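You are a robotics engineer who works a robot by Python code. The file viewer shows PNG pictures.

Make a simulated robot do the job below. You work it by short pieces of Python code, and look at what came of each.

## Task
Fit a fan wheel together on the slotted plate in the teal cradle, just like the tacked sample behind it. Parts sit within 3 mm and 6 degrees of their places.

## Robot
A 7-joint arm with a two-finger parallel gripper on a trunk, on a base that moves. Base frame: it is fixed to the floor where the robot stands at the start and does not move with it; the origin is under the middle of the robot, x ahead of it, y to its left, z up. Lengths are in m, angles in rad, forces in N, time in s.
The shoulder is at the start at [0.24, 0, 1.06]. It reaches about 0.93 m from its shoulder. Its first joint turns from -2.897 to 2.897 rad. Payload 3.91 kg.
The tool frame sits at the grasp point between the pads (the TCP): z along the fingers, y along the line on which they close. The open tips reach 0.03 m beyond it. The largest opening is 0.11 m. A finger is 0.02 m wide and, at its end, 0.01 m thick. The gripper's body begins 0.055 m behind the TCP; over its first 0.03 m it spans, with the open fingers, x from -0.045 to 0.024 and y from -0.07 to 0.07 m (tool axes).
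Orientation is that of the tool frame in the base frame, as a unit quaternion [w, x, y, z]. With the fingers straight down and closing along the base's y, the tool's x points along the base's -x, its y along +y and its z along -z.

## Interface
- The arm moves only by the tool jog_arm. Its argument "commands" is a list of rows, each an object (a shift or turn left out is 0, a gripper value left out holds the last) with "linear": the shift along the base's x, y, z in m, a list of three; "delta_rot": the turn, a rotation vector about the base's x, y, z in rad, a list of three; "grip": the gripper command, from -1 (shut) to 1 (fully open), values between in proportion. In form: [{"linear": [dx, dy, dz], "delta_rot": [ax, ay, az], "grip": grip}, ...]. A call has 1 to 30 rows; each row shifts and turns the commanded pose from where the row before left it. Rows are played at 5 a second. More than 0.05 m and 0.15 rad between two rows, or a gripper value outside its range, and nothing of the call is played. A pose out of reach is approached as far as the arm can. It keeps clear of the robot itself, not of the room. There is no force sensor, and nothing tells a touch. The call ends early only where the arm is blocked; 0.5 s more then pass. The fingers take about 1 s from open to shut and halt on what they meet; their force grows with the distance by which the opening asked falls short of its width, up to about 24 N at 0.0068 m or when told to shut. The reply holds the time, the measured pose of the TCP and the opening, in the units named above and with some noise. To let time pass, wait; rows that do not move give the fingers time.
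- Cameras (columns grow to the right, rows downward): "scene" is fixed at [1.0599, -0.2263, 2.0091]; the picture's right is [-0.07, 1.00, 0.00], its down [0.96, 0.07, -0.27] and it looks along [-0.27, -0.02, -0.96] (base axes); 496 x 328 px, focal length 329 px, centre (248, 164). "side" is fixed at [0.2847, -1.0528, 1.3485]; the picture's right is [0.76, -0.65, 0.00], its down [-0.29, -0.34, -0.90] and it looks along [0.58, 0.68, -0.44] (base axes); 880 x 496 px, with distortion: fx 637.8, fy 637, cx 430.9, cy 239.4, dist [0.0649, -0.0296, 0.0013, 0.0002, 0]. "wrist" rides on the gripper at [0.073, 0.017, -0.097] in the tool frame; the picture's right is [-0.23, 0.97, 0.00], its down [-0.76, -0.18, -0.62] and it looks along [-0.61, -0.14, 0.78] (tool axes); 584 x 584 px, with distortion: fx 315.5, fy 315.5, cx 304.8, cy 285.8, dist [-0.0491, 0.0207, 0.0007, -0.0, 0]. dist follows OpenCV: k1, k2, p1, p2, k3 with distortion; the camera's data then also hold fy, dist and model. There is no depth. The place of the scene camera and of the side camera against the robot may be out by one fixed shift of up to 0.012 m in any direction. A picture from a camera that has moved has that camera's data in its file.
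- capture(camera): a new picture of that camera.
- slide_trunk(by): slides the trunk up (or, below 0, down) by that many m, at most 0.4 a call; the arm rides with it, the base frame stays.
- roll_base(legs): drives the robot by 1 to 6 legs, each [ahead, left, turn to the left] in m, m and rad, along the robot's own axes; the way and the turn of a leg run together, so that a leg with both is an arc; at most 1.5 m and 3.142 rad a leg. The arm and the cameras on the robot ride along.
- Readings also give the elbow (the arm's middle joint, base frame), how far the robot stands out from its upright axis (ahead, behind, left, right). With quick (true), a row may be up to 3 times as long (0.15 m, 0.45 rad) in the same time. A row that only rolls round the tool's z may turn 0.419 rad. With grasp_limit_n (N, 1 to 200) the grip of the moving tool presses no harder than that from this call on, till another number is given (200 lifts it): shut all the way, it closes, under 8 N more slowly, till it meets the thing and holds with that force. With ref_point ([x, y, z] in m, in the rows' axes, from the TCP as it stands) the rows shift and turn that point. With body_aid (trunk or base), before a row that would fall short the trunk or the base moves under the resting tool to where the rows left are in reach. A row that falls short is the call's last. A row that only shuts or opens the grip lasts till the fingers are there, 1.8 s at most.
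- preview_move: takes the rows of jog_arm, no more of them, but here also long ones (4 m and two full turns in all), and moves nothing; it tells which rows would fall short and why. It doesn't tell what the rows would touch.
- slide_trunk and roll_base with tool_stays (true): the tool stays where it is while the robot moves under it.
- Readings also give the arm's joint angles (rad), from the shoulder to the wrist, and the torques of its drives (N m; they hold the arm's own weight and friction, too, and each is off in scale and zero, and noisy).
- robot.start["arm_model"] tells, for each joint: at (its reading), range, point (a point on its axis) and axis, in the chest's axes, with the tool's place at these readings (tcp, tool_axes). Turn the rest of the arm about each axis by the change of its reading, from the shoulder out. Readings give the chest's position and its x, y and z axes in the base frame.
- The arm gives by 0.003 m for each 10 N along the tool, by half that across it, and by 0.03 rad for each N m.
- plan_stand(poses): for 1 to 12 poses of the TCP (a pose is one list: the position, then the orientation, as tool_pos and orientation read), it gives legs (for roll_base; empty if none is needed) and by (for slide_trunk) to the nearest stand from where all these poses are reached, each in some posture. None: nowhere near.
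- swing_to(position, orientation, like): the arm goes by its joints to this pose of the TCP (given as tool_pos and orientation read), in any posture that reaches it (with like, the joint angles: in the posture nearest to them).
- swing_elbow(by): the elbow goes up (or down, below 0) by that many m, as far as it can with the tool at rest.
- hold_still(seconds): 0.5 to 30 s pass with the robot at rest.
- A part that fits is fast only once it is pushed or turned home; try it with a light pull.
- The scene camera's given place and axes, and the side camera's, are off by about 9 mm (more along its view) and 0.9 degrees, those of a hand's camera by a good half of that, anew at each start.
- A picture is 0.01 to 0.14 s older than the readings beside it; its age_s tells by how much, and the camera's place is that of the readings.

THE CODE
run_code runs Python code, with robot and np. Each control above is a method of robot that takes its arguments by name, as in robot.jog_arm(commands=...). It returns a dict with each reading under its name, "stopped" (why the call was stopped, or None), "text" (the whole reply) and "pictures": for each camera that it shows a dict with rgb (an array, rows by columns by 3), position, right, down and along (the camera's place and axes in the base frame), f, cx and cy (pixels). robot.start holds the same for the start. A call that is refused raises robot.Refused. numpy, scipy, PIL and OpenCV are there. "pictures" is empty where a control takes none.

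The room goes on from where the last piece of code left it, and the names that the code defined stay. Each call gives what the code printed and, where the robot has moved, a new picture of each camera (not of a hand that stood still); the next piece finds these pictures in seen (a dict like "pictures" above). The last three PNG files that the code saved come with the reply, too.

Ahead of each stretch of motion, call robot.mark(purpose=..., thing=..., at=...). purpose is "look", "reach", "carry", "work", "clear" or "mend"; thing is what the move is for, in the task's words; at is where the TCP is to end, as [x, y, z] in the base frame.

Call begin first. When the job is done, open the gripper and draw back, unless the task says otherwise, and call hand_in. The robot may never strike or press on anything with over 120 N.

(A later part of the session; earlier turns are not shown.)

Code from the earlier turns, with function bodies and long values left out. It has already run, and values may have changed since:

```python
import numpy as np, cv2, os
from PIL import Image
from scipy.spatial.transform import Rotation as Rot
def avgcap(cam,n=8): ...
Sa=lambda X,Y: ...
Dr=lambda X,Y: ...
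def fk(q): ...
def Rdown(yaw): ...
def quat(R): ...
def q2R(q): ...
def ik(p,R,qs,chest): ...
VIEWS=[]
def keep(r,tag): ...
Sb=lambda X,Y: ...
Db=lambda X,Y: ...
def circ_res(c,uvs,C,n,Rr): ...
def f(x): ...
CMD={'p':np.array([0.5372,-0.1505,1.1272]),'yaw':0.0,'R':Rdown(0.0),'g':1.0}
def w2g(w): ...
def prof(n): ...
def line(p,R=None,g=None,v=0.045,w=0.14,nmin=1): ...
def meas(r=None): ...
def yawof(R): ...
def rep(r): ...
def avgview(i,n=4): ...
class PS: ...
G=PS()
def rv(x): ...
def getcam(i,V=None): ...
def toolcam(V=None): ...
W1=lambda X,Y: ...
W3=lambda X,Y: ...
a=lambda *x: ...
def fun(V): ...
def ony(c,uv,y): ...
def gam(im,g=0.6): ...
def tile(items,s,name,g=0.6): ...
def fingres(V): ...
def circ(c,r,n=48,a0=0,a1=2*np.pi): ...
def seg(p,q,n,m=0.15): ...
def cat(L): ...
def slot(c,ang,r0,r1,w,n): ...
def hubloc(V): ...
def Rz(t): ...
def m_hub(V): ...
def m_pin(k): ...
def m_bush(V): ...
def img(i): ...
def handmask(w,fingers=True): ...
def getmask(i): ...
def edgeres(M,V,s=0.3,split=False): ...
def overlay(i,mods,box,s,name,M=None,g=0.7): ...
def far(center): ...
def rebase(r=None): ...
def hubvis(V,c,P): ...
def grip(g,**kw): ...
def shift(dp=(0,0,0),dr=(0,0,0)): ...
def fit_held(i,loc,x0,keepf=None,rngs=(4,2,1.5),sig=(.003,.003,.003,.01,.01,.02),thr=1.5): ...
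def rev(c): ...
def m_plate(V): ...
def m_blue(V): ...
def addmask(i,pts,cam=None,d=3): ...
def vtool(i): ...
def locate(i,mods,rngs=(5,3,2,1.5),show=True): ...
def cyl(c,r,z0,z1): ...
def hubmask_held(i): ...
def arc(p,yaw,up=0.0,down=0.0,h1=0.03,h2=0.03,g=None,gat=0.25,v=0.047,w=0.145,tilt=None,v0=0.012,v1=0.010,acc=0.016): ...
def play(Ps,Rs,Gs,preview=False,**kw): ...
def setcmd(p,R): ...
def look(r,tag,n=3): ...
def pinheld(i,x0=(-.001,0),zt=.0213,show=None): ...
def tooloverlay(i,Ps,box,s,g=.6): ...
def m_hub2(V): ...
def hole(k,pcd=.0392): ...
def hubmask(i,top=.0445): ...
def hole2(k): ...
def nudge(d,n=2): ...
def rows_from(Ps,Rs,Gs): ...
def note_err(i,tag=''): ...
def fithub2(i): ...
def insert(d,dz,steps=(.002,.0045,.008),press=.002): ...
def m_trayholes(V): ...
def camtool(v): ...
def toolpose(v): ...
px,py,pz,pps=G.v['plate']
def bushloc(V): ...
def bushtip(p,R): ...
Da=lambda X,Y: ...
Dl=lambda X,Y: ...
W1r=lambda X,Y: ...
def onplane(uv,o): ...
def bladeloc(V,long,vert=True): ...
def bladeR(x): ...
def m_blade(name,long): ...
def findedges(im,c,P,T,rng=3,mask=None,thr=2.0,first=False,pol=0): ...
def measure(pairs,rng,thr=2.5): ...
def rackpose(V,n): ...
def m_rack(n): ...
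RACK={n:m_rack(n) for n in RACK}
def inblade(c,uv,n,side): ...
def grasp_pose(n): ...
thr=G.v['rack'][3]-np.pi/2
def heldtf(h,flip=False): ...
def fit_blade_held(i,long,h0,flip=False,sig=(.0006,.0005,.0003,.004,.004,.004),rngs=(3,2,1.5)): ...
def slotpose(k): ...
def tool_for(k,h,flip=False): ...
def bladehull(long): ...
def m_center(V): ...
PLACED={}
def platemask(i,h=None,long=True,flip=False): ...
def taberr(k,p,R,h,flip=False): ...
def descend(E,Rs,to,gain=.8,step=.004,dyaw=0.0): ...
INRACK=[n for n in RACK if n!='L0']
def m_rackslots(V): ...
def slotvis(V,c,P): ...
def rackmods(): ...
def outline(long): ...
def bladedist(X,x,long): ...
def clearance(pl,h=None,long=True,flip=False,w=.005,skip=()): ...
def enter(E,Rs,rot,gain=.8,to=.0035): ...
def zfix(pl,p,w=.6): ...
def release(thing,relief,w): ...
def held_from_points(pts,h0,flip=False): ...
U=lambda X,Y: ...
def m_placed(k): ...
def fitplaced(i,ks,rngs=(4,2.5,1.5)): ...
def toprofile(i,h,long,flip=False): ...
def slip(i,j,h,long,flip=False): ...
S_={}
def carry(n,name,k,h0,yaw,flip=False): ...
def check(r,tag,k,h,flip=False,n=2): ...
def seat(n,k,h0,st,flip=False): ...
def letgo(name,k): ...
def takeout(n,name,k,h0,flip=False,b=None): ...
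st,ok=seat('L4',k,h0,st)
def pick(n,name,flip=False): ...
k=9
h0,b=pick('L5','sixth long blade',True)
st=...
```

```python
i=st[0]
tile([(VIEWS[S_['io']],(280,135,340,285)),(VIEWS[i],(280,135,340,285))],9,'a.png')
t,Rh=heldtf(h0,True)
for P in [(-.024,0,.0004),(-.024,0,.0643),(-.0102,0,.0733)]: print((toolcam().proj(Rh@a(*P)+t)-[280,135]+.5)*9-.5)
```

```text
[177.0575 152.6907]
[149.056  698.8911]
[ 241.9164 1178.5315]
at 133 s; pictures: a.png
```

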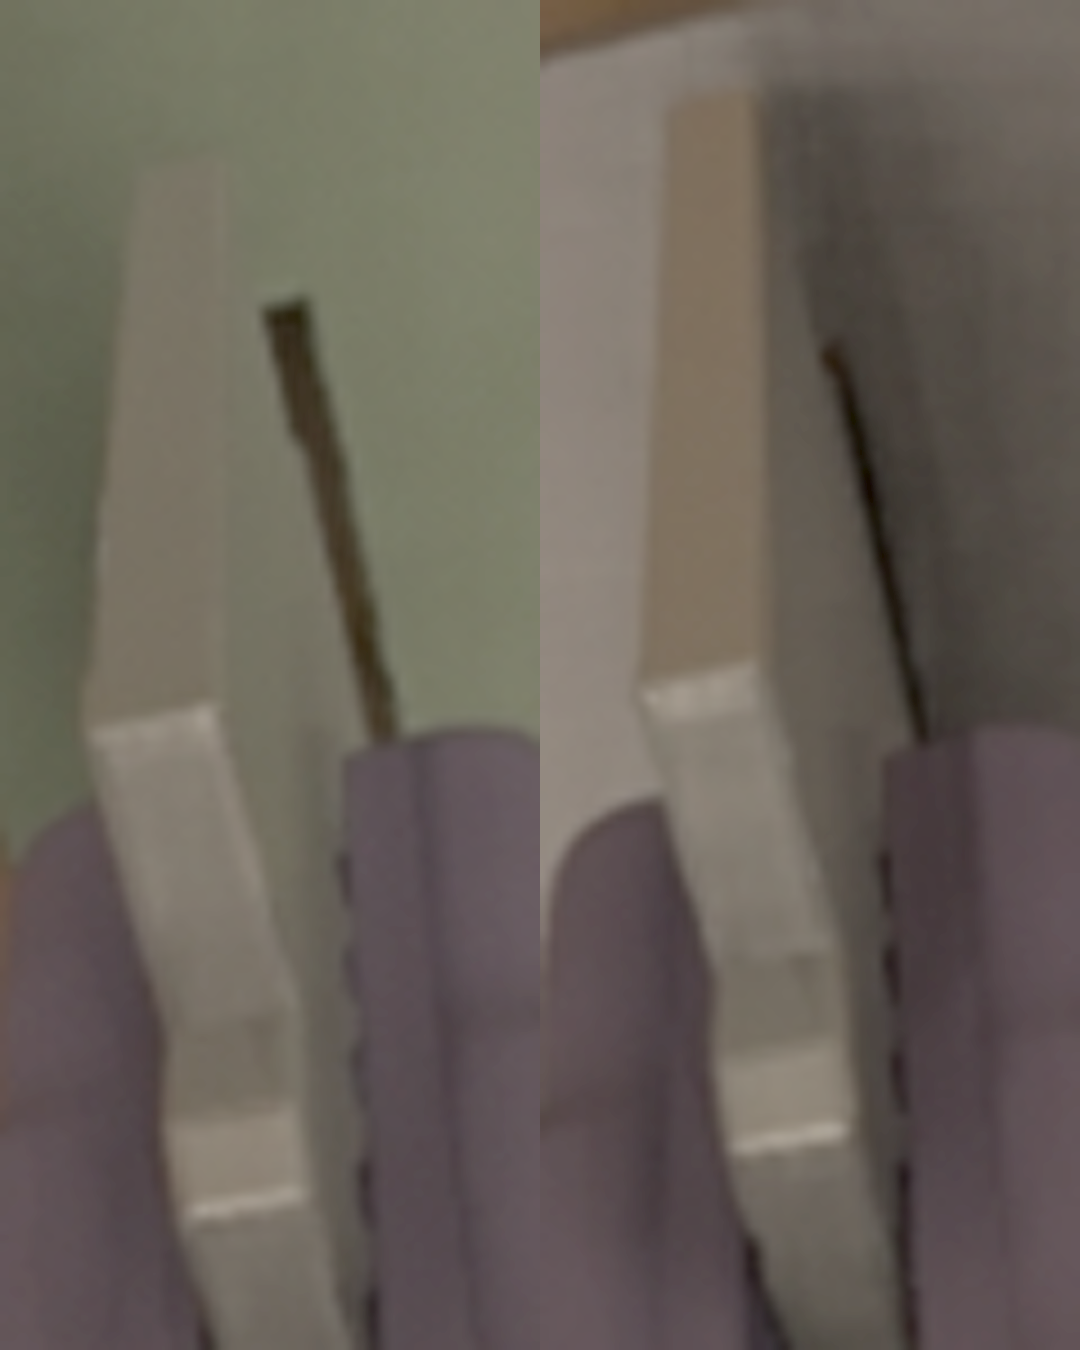

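```python
def reheld(h0,pts,flip):
    t,Rh=heldtf(h0,flip); obs=[(P,toolcam().proj(Rh@a(*P)+t)+np.array(d)) for P,d in pts]
    x,res=held_from_points(obs,h0,flip); print(x*1e3,res.round(2)); return a(x[0],0,x[1],0,x[2],0)
h1=reheld(h0,[((-.024,0,.0004),a(-11,-71)/9),((-.024,0,.0643),a(8,-36)/9),((-.0102,0,.0733),a(3,-68)/9)],True)
i,p,R=st[:3]; print(h0*1e3); E,rot,Rs=taberr(k,p,R,h1,True)
def sideview(P3):
    sp,_=avgcap('scene',2); c=getcam('scene'); o=cv2.resize(sp['rgb'][110:200,195:305],None,fx=10,fy=10,interpolation=cv2.INTER_CUBIC); Image.fromarray(gam(o)).save('b.png')
sideview(None)
t,Rh=heldtf(h1,True); Image.fromarray(tooloverlay(i,np.r_[bladeloc(G.v,True)[0],outline(True)+[0,.0025,0],outline(True)-[0,.0025,0]]@Rh.T+t,(280,135,345,335),7)).save('a.png')
```

```text
[ 9.6509 63.3304 52.0543] [ 0.22 -0.04  0.14 -0.6   0.51  0.49]
[ 7.2797  0.     57.1367  0.      2.2081  0.    ]
  slot 9: along -0.72 across (outer, inner) -0.49 -0.55  height 8.31 5.79  rot [-2.7 50.4 -1.2]
at 133 s; pictures: b.png, a.png
```

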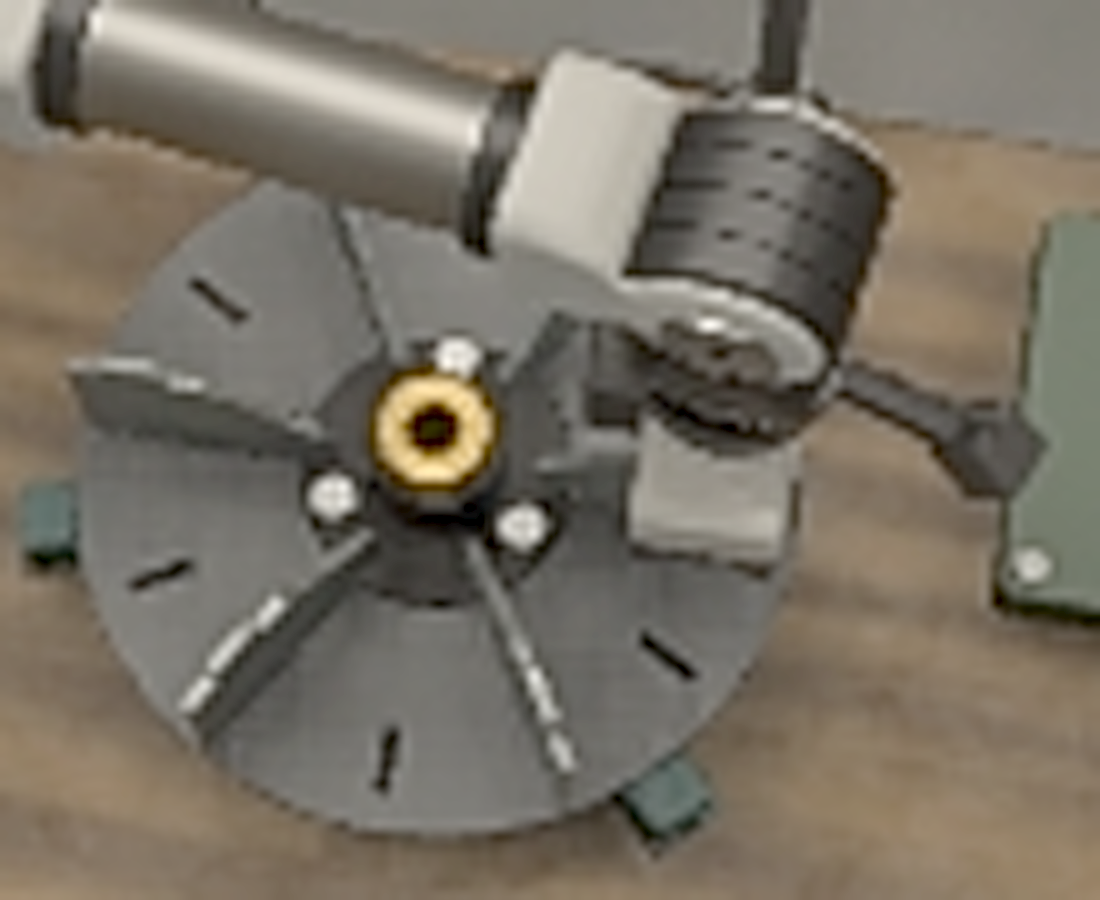

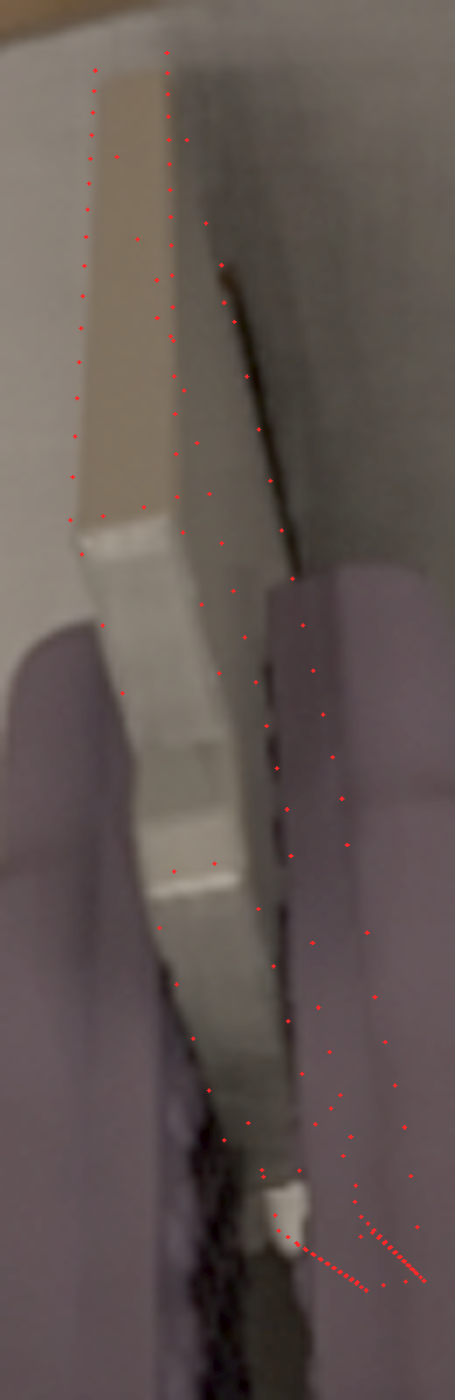

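```python
h0=h1.copy(); h0[0]-=.0003; S_['ig']=i
tp,tR=tool_for(k,h0,True); e=p-CMD['p']
robot.mark(purpose='carry',thing='sixth long blade',at=tp.tolist())
r=play(*line(tp+[0,0,.0065]-.55*e,tR,nmin=3)); st=check(r,'L5level',k,h0,True)
```

```text
t 133.4 n 3 pos [0.7221, -0.1797, 0.9404] err mm [ 0.1 -0.2  1.7] rot mrad [3. 2. 3.] w 0.005 stopped None q [ 0.75  1.73 -1.44  2.06 -1.37  1.66 -0.16] elb [0.6021, -0.5095, 1.126]
view 75 n 47 med px 0.14 d [ 0.3  0.4 -1.2  0.7 -0.9 -2.5] tool [ 0.7224 -0.1796  0.939 ] err mm [ 0.32 -0.16  0.31] rot [3.  1.5 0.3]
  slip px (np.float64(0.0), np.float32(0.92)) tq [0.19, 13.77, 14.47, -2.01, 0.03, 0.06, -0.11]
  slot 9: along -0.98 across (outer, inner) 0.40 0.41  height 6.46 6.32  rot [-1.7  2.8  0.3]
at 133 s; pictures: scene, wrist, side
```

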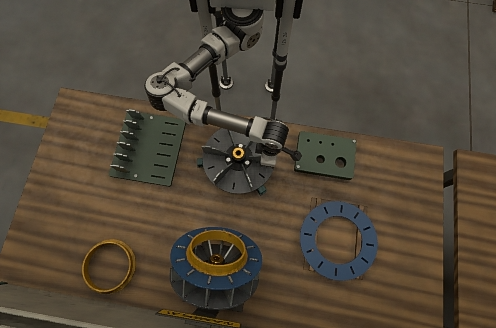

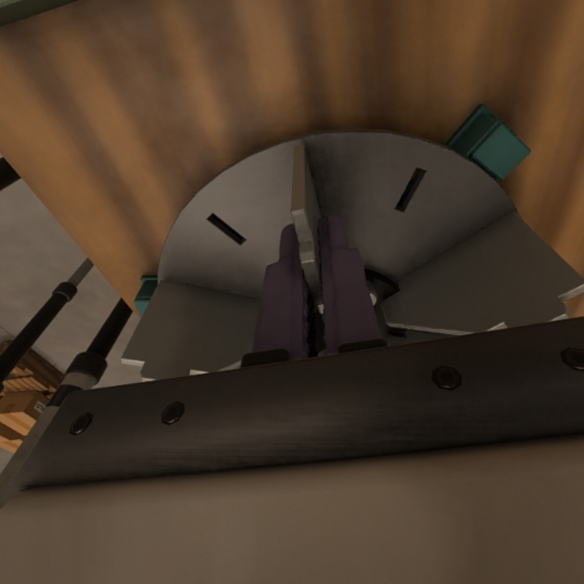

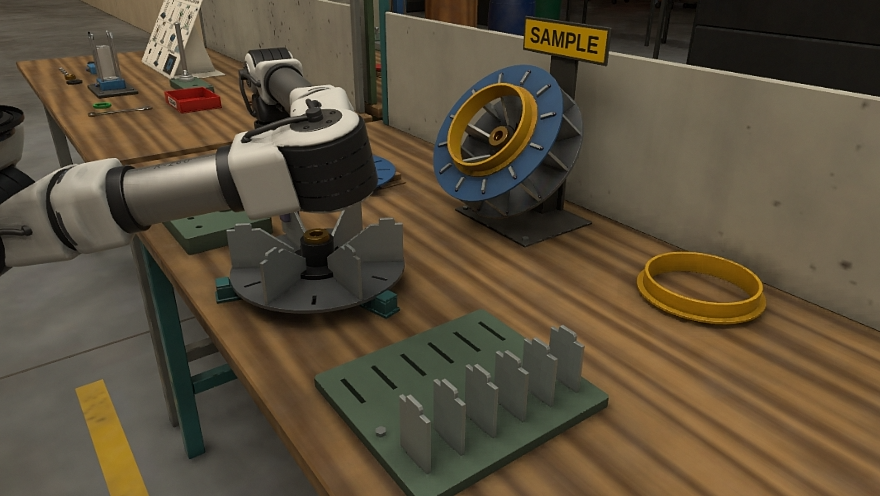

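```python
i,p,R,E,rot,Rs=st
r=play(*descend(E,Rs,.003,gain=.8,step=.002)); st=check(r,'L5enter',k,h0,True); i,p,R,E,rot,Rs=st
if E[2]<.005:
    r=play(*zfix(descend(E,Rs,-.0028,gain=.5),p)); st=check(r,'L5in',k,h0,True)
```

```text
t 134.2 n 2 pos [0.7215, -0.1801, 0.9354] err mm [-0.2  0.1  0.1] rot mrad [3. 2. 3.] w 0.005 stopped None q [ 0.75  1.73 -1.44  2.07 -1.38  1.66 -0.15] elb [0.6027, -0.5105, 1.1231]
view 76 n 47 med px 0.12 d [-0.4 -0.1  0.3  0.2 -0.4 -2.8] tool [ 0.7216 -0.1808  0.936 ] err mm [-0.04 -0.58  0.73] rot [ 2.7  1.6 -0.2]
  slip px (np.float64(0.0), np.float32(0.88)) tq [0.34, 14.08, 14.66, -1.58, 0.05, 0.22, -0.11]
  slot 9: along 0.27 across (outer, inner) -0.25 -0.26  height 3.49 3.36  rot [-1.9  2.5 -0.2]
t 134.8 n 2 pos [0.7208, -0.1798, 0.9323] err mm [-1.   0.3  2.8] rot mrad [3. 2. 1.] w 0.005 stopped None q [ 0.75  1.72 -1.45  2.07 -1.39  1.65 -0.15] elb [0.6016, -0.5074, 1.119]
view 77 n 47 med px 0.13 d [-0.1  0.2  0.4  0.8  1.  -0.6] tool [ 0.7218 -0.1799  0.9326] err mm [-0.04  0.16  3.07] rot [ 2.2  2.3 -0.1]
  slip px (np.float64(0.0), np.float32(0.9)) tq [-0.82, 12.15, 11.91, -0.41, 0.33, -0.32, -0.04]
  slot 9: along -0.57 across (outer, inner) -0.22 -0.23  height 0.04 -0.06  rot [-2.5  2.  -0.1]
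at 135 s; pictures: scene, wrist, side
```

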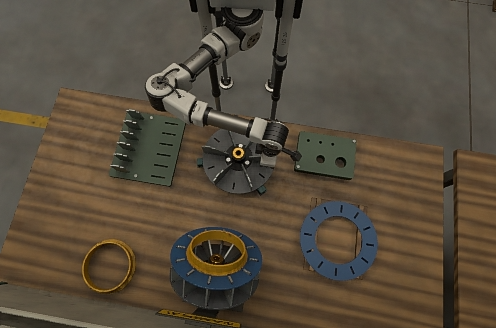

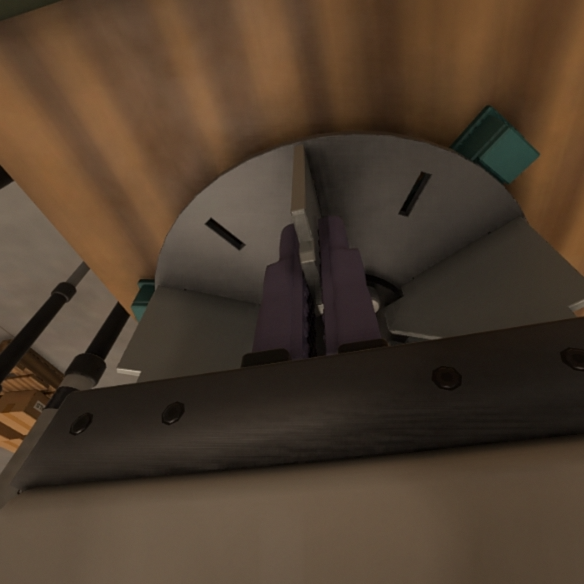

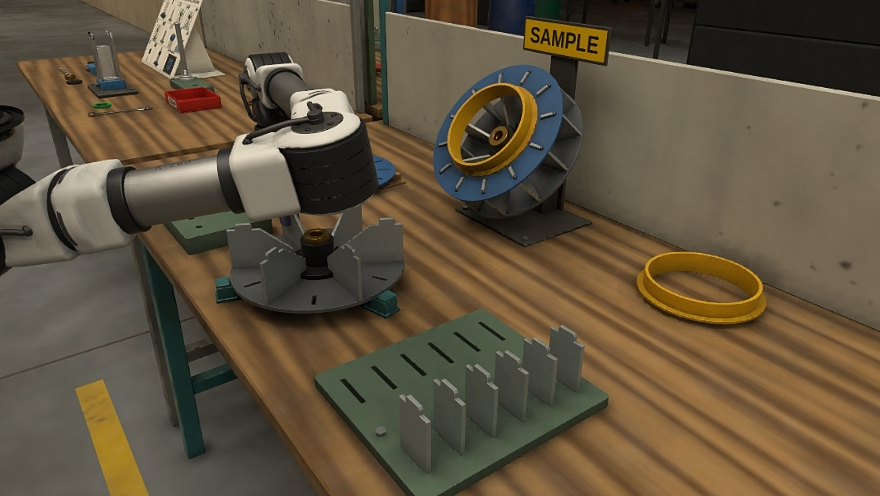

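```python
letgo('sixth long blade',9)
def m_center(V):
    x,y,z,ps=V['hub2']; d=V['cdim']
    return cat([rev(circ(a(x,y,z),d[0],60)),rev(circ(a(x,y,z+d[2]),d[1],36)),rev(circ(V['bush2'],V['bushdim'][0],30))]+[rev(circ(a(*V['q%d'%k],V['qz'][0]),V['pindim'][1],16)) for k in range(3)])
G.add('cdim',[.0499,.0248,.0357],.0004)
def inmask(m,c,P):
    uv=np.clip(c.proj(P),0,583).round().astype(int); return m[uv[:,1],uv[:,0]]>0
def hullmask(c,hulls,d=4):
    m=np.zeros((584,584),np.uint8)
    for pts in hulls:
        pts=pts[((pts-c.pos)@c.R)[:,2]>0.01]
        if len(pts)>2: cv2.fillConvexPoly(m,cv2.convexHull(np.clip(c.proj(pts),-3000,3000).round().astype(np.int32)),1)
    return cv2.dilate(m,np.ones((2*d+1,2*d+1),np.uint8))
def hubhulls(flange=True):
    c=G.v['plate']; z=c[2]
    return ([cyl(c,.0505,z,z+.009)] if flange else [])+[cyl(c,.0255,z,z+.045),cyl(c,.02,z+.044,z+.053)]+[cyl(G.v['q%d'%k],.0085,z+.008,z+.021) for k in range(3)]
def platevis(V,c,P): return ~inmask(hullmask(c,hubhulls()),c,P)
def centervis(V,c,P):
    k=np.ones(len(P),bool); H=hubhulls(False); k[:60]=~inmask(hullmask(c,H,3),c,P[:60]); k[60:96]=~inmask(hullmask(c,H[1:2],2),c,P[60:96]); k[126:]=~inmask(hullmask(c,H[:2],3),c,P[126:])
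    rad=P[:96,:2]-V['hub2'][:2]; k[:96]&=((c.pos-P[:96])[:,:2]*rad).sum(1)<0
    return k
def platemask(i,h=None,long=True,flip=False,placed=None):
    VIEWS[i].pop('mask',None)
    for k,x in PLACED.items():
        if placed is None or k in placed: addmask(i,bladehull(k%2==1)@bladeR(x).T+x[:3],d=4)
    if h is not None:
        t,R=heldtf(h,flip); hull=bladehull(long); addmask(i,np.r_[hull,hull[hull[:,2]==0]-[0,0,.007]]@R.T+t,toolcam(),d=3)
CV=[41,43,46,48,53,58,61,66,69]
prs=[(j,m_center,centervis) for j in CV]
old={j:VIEWS[j]['mask'] for j in CV}
pl_={41:[],43:[],46:[3],48:[3],53:[3,5,7],58:[3,5,7],61:[1,3,5,7],66:[1,3,5,7],69:[1,3,5,7,11]}
for j in CV: platemask(j,None if j in(53,61,69) else a(-.0076,0,.057,0,0,0),placed=pl_[j])
CK=['hub2','cdim','bush2','qz','q0','q1','q2']; G.pr['hub2']=(G.v['hub2'].copy(),a(.001,.001,.0003,.001))
for rng in (4,2.5,1.5):
    M=measure(prs,rng); G.solve(CK,lambda V:edgeres(M,V),fs=2)
M=measure(prs+[(j,m_plate,platevis) for j in CV],1.5); G.solve(CK+['v%d'%j for j in CV],lambda V:edgeres(M,V),fs=1.5)
print((G.v['hub2']-G.v['plate'])*1e3,G.v['cdim']*1e3,(G.v['bush2']-G.v['plate'][:3])*1e3,(G.v['qz']-pz)*1e3,[((G.v['q%d'%k]-hole(k)[:2])*1e3).round(2) for k in range(3)])
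print([(len(x),np.median(np.abs(x)).round(2)) for x in edgeres(M,G.v,1,True)])
PLATEMODS=[(m_plate,platevis),(m_center,centervis)]
_overlay=overlay
def overlay(i,mods,*aa,**kw): return _overlay(i,[m[0] if isinstance(m,tuple) else m for m in mods],*aa,**kw)
overlay(66,[m_center],(100,0,420,140),4.5,'a.png')
```

```text
grip t 135.6 w 0.0218 pos [0.7196, -0.1791, 0.9309] None
view 78 n 44 med px 0.15 d [ 0.6 -0.5 -0.4  0.6 -0.  -0. ] tool [ 0.7204 -0.1796  0.9309] err mm [-1.41  0.47  1.36] rot [ 0.8  4.4 -0.5]
blade 9 [  1.    0.2  -0.8  10.8 -10.2  -5.9] 45
[-0.1513 -0.2558  7.6392  5.    ] [50.0986 24.6889 35.8554] [-0.6273 -0.7856 53.052 ] [20.0394] [array([-0.12,  0.05]), array([-0.37, -0.29]), array([-0.25,  0.11])]
[(52, np.float64(0.1)), (52, np.float64(0.11)), (45, np.float64(0.1)), (42, np.float64(0.08)), (55, np.float64(0.08)), (41, np.float64(0.09)), (46, np.float64(0.07)), (50, np.float64(0.08)), (53, np.float64(0.09)), (93, np.float64(0.21)), (84, np.float64(0.27)), (70, np.float64(0.25)), (64, np.float64(0.22)), (67, np.float64(0.29)), (72, np.float64(0.26)), (62, np.float64(0.32)), (73, np.float64(0.21)), (62, np.float64(0.26))]
at 136 s; pictures: scene, wrist, side, c.png, a.png
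```

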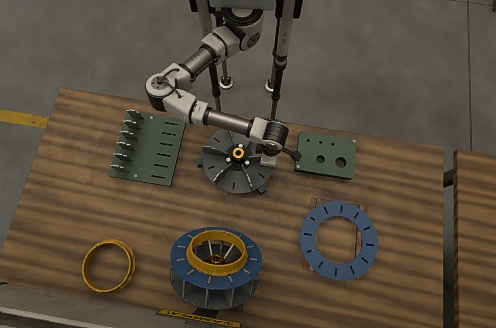

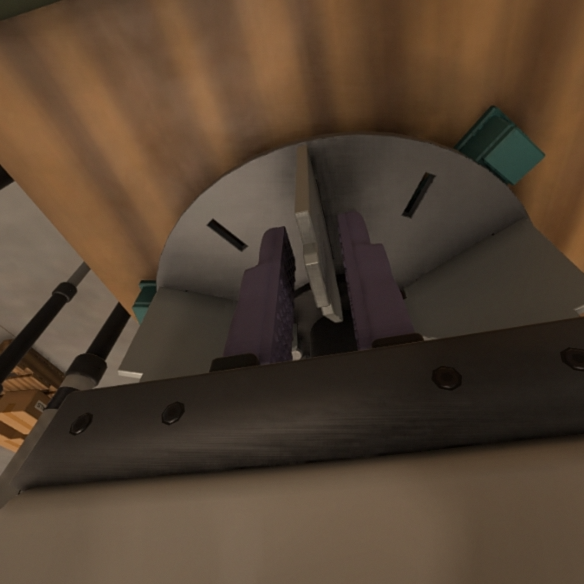

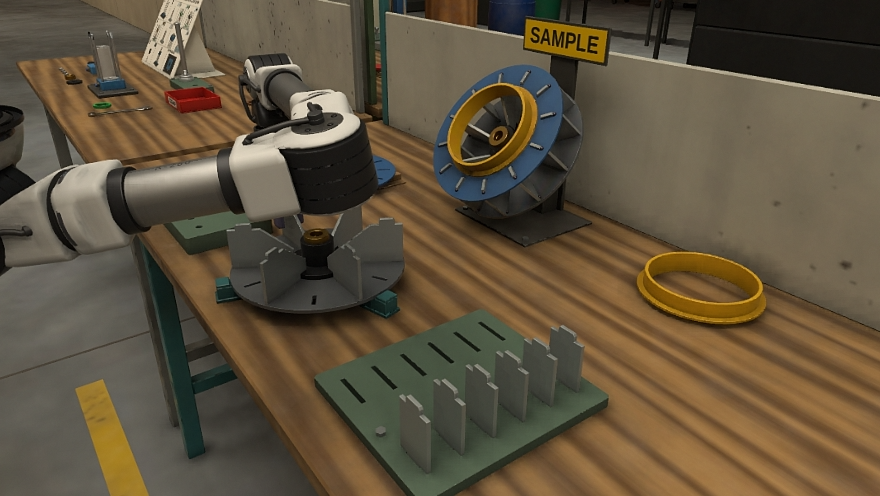

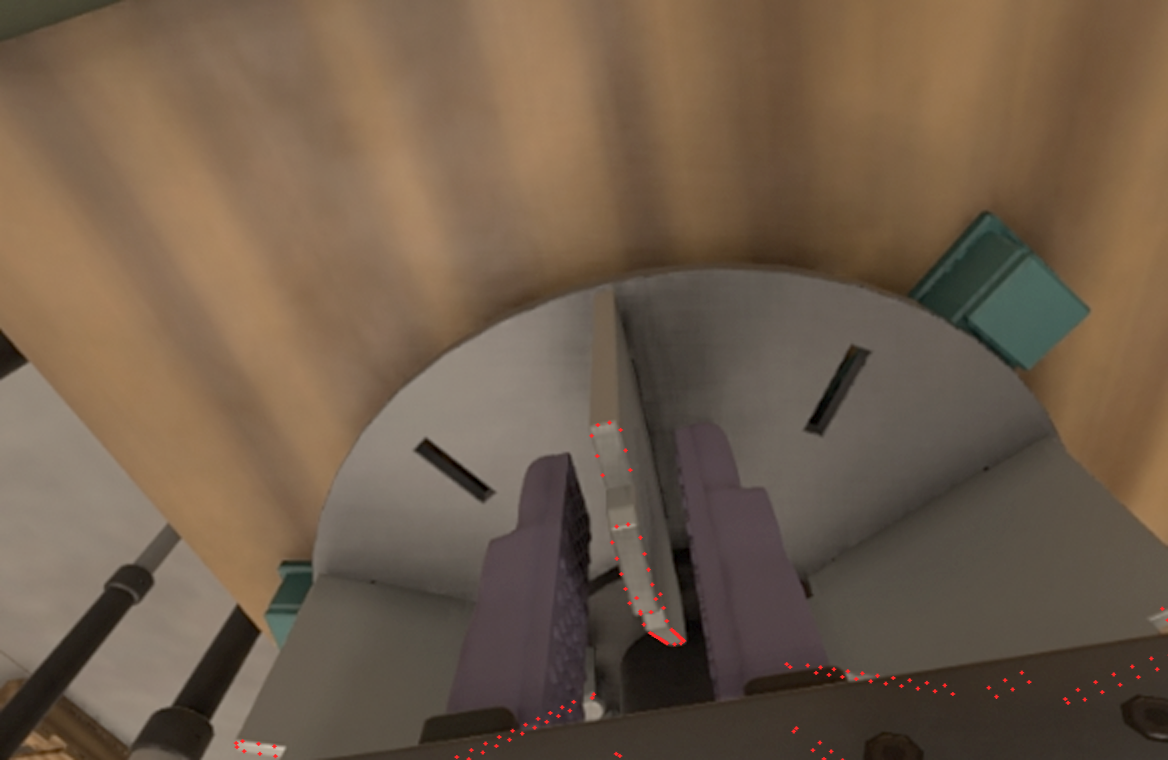

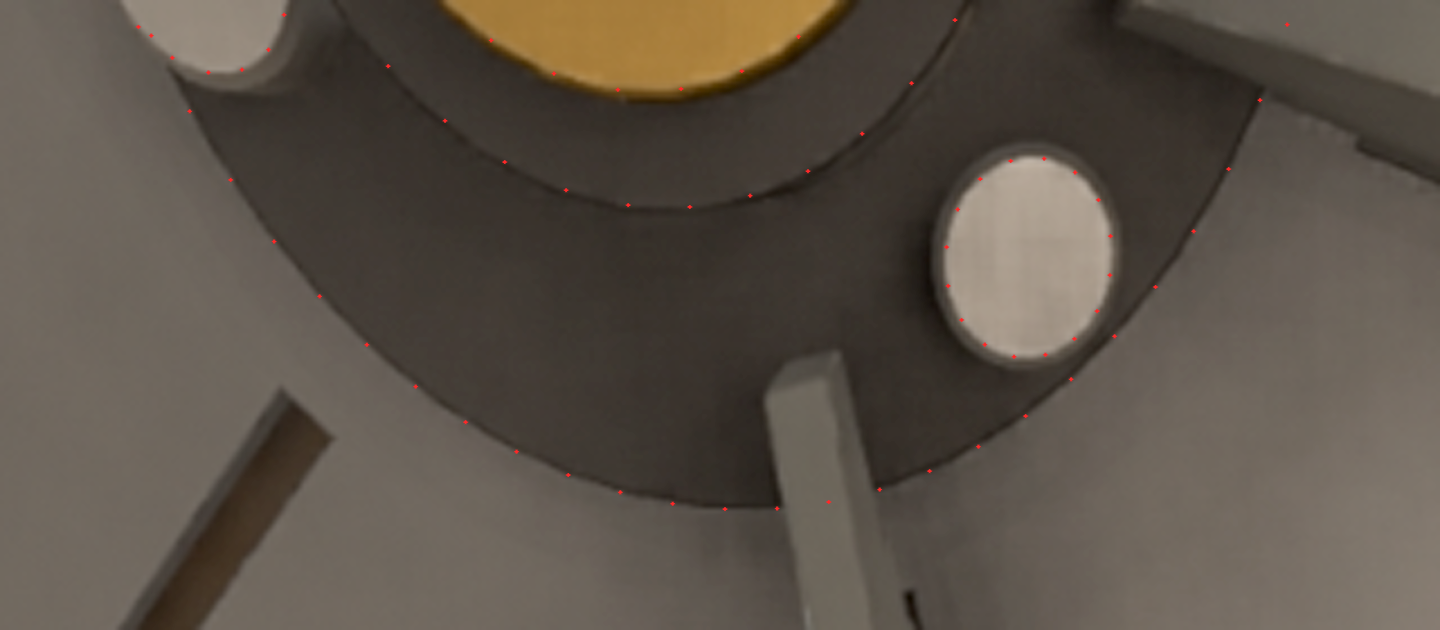

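```python
def carry(n,name,k,h0,yaw,flip=False):
    long=n[0]=='L'
    tp,tR=tool_for(k,h0,flip); yaw=yaw+(yawof(tR)-yaw+np.pi)%(2*np.pi)-np.pi; tilt=Rot.from_matrix(tR@Rdown(yaw).T).as_rotvec()
    hs=h0.copy(); hs[2]+=.008
    for up,down,h1,h2 in ((.03,.05,.05,.05),(.045,.06,.05,.05),(.055,.07,.05,.045),(.065,.08,.05,.04),(.075,.09,.045,.035)):
        pl=arc(tp+[0,0,.0145],yaw,up=up,down=down,h1=h1,h2=h2,v0=.018,v1=0.004,acc=0.014,tilt=tilt); c=clearance(pl,hs,long,flip)
        if c[0][0]>13: break
    print('up',up,'clear',c,'rows',len(pl[0])); pv=play(*pl,preview=True)['text']
    if 'every row is in reach' not in pv or c[0][0]<=8: print(pv); return None
    r=play(*pl); i=look(r,n+'hover'); platemask(i,h0,long,flip); p,R=locate(i,PLATEMODS); note_err(i,'long')
    S_['slip']=slip(S_['ig'],i,h0,long,flip); print('  slip px',S_['slip'])
    t,Rh=heldtf(h0,flip); Pw=bladeloc(G.v,long)[0]@Rh.T+t
    o=overlay(i,PLATEMODS,(0,0,584,380),2.6,None)
    for q in (toolcam().proj(Pw)+.5)*2.6-.5: cv2.circle(o,(int(q[0]*16),int(q[1]*16)),22,(40,255,40),-1,cv2.LINE_AA,4)
    Image.fromarray(o).save('a.png')
    return (i,p,R)+taberr(k,p,R,h0,flip)
k=2; h0,b=pick('S0','first short blade'); os.replace('a.png','c.png')
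if abs(b[1])<.0025 and takeout('S0','first short blade',k,h0,b=b):
    st=carry('S0','first short blade',k,h0,np.radians(-125))
```

```text
up 0.06 clear [(np.float64(7.9), '9'), (np.float64(13.9), 'S0'), (np.float64(21.5), 'S1')] rows 15
t 139.1 n 15 pos [0.5773, -0.6744, 0.9681] err mm [-3.9  0.5 -0. ] rot mrad [-1. -1.  4.] w 0.0218 stopped None q [ 1.95  1.75 -1.4   1.91 -1.35  1.67 -1.49] elb [0.2234, -0.6373, 1.1275]
view 79 n 89 med px 0.29 d [ 0.4  0.5  0.5 -1.3  1.7  0.9] tool [ 0.5786 -0.6738  0.9683] err mm [-2.62  1.09  0.18] rot [-3.   1.2  4.9]
t 140.6 n 6 pos [0.5794, -0.6774, 0.911] err mm [-2.6 -2.1  0.9] rot mrad [-1. -1.  4.] w 0.0218 stopped None q [ 1.95  1.68 -1.5   1.94 -1.45  1.6  -1.49] elb [0.2185, -0.6382, 1.0998]
view 80 n 60 med px 0.52 d [-0.2 -0.6  0.9 -1.7  0.8  1.6] tool [ 0.5801 -0.6775  0.9116] err mm [-1.93 -2.23  1.55] rot [-4.6 -0.8  5.7]
blade in tool [ 2.91  0.86 58.49] [1.2 4.5 5.7]
grip t 141.6 w 0.0045 pos [0.5797, -0.6773, 0.9111] None
t 143.1 n 5 pos [0.5807, -0.6749, 0.9352] err mm [-1.3  0.4 -0.9] rot mrad [-3. -3.  4.] w 0.0045 stopped None q [ 1.95  1.71 -1.46  1.93 -1.4   1.63 -1.48] elb [0.2214, -0.6375, 1.1142]
  slip px (np.float64(0.0), np.float32(0.94)) tq [0.06, 14.5, 13.78, -1.72, -0.19, -0.06, -0.03]
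up 0.03 clear [(np.float64(18.2), 'S1'), (np.float64(28.6), '1'), (np.float64(28.6), '3')] rows 11
t 146.3 n 11 pos [0.6501, -0.3716, 0.9427] err mm [ 0.2 -2.8  0.9] rot mrad [-2.  4. -0.] w 0.0045 stopped None q [ 1.43  1.83 -1.4   2.32 -1.26  1.52 -0.05] elb [0.4041, -0.6334, 1.157]
view 83 n 65 med px 0.14 d [ 0.3  0.6 -0.8 -0.6 -0.3  0.5] tool [ 0.6515 -0.3709  0.9424] err mm [ 1.61 -2.07  0.58] rot [-2.5  4.7  1.8]
  slip px (np.float64(0.0), np.float32(0.8))
  slot 2: along -1.04 across (outer, inner) -2.39 -2.35  height 15.13 15.01  rot [2.4 4.7 1.8]
at 146 s; pictures: scene, wrist, side, c.png, b.png, a.png
```

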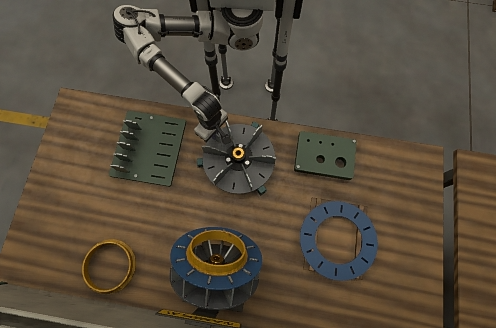

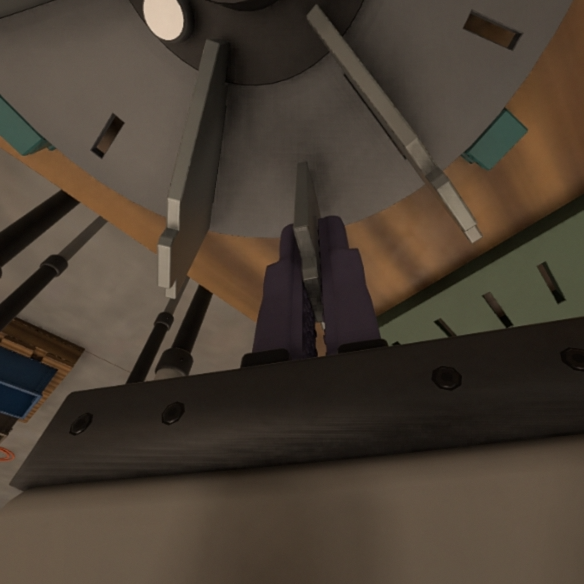

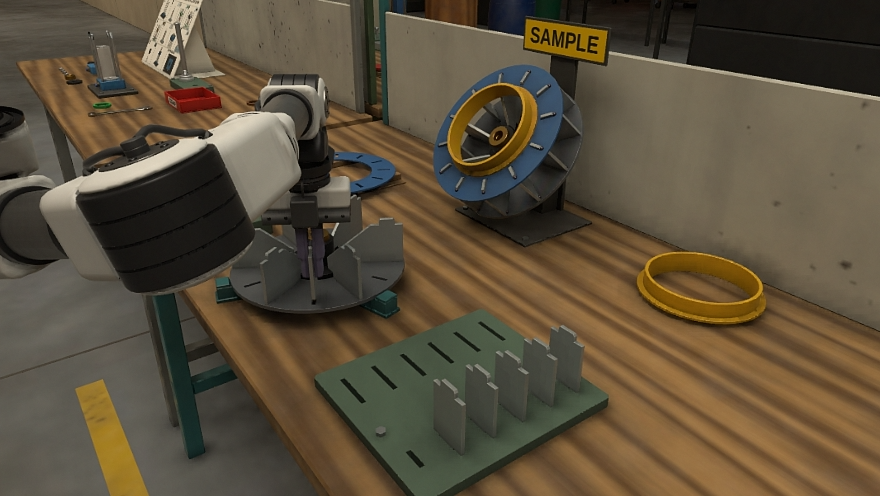

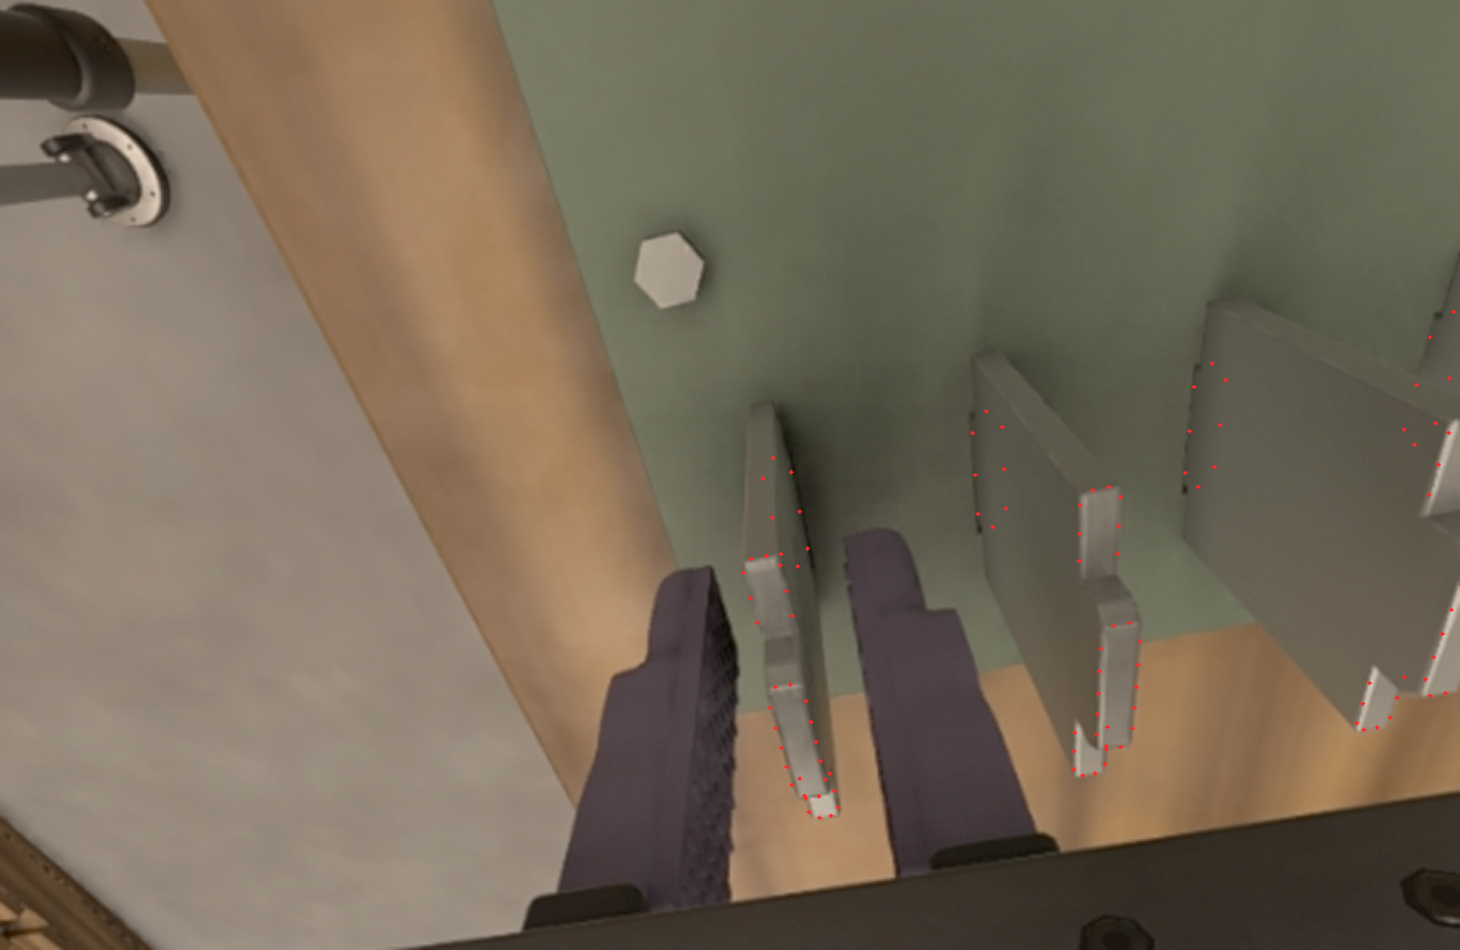

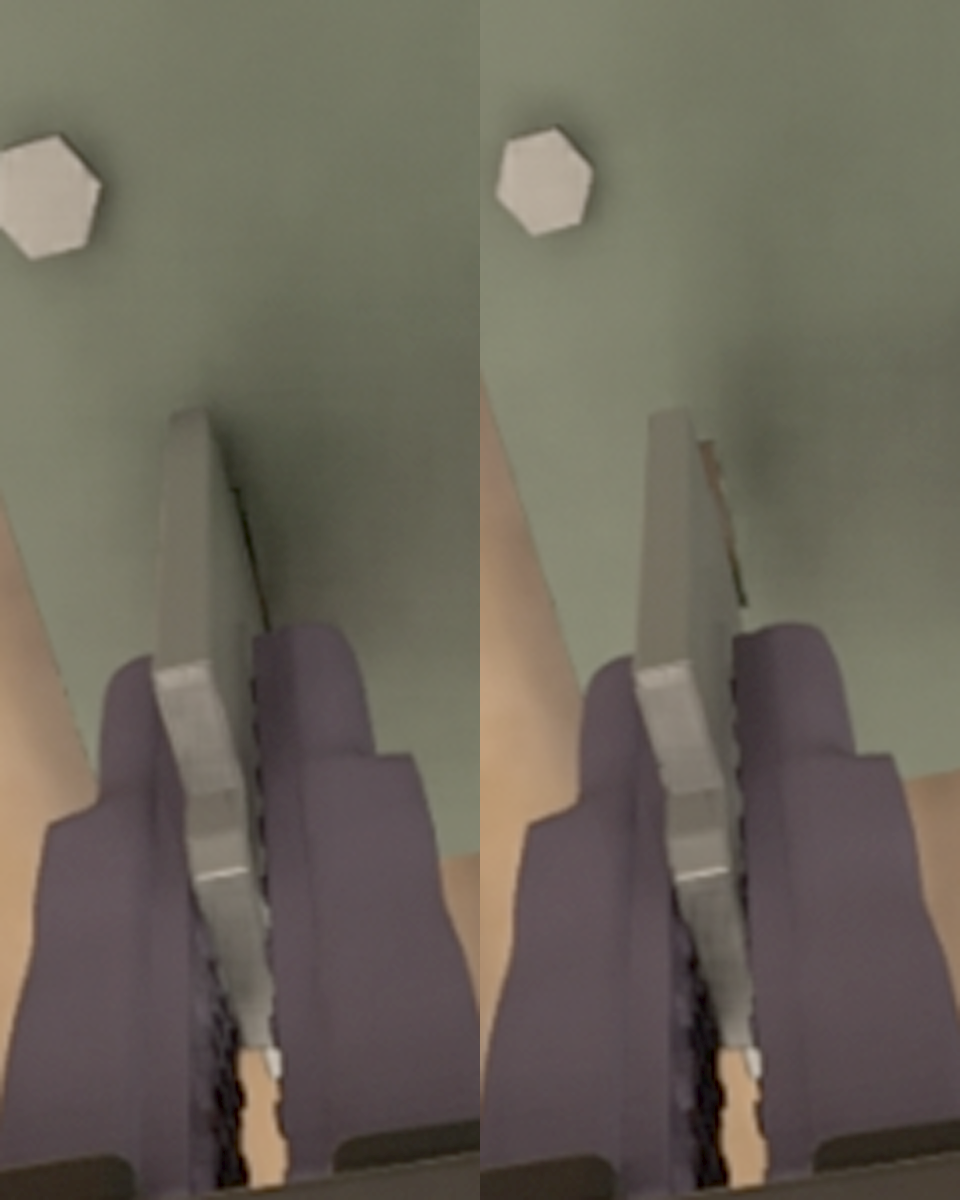

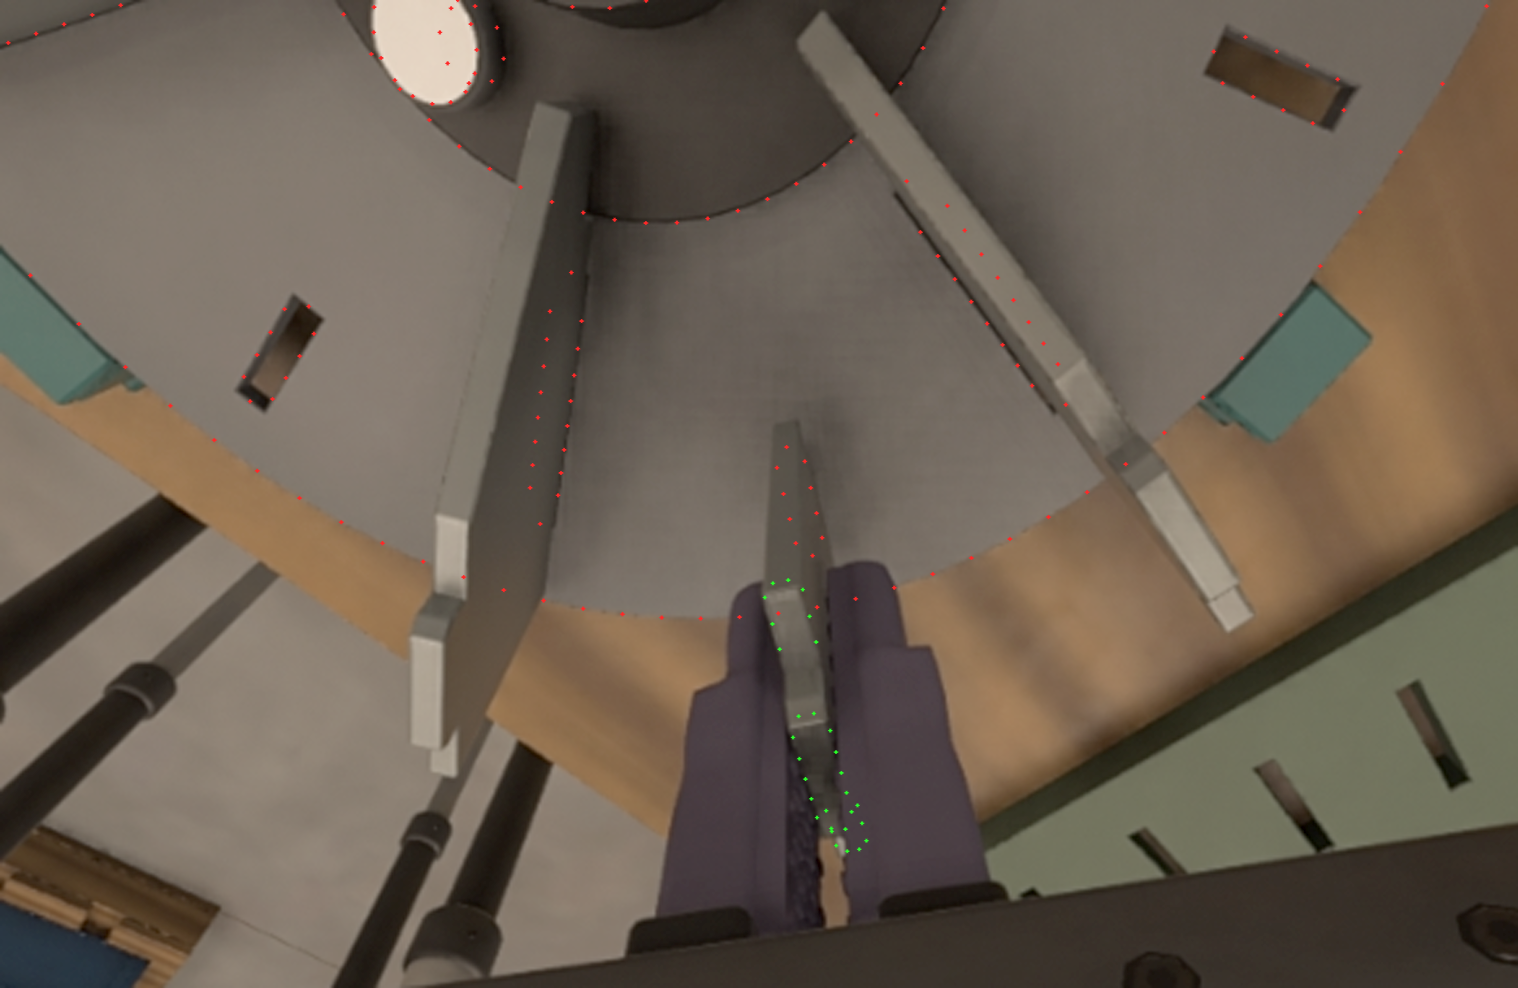

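```python
import inspect
i,p,R,E,rot,Rs=st
r=play(*descend(E,Rs,.0095,gain=.75,step=.003)); st=check(r,'S0near',k,h0); note_err(st[0],'near')
i=st[0]; t,Rh=heldtf(h0,False); Pw=bladeloc(G.v,False)[0]@Rh.T+t
o=overlay(i,PLATEMODS,(0,0,584,380),2.6,None)
for q in (toolcam().proj(Pw)+.5)*2.6-.5: cv2.circle(o,(int(q[0]*16),int(q[1]*16)),22,(40,255,40),-1,cv2.LINE_AA,4)
Image.fromarray(o).save('a.png')
```

```text
t 147.2 n 2 pos [0.6488, -0.3682, 0.9372] err mm [-0.1 -1.   0.9] rot mrad [-2.  4. -0.] w 0.0045 stopped None q [ 1.42  1.83 -1.42  2.33 -1.28  1.51 -0.04] elb [0.4039, -0.6308, 1.1591]
view 84 n 64 med px 0.15 d [ 0.8 -0.6  0.1 -0.6 -0.2  1.7] tool [ 0.6506 -0.3692  0.9375] err mm [ 1.66 -2.06  1.28] rot [-2.6  3.9  1.8]
  slip px (np.float64(0.0), np.float32(0.85)) tq [-0.3, 11.15, 11.4, -2.32, -0.12, -0.08, -0.02]
  slot 2: along -0.21 across (outer, inner) -0.69 -0.64  height 10.25 10.14  rot [1.7 4.4 1.8]
at 147 s; pictures: scene, wrist, side, a.png
```

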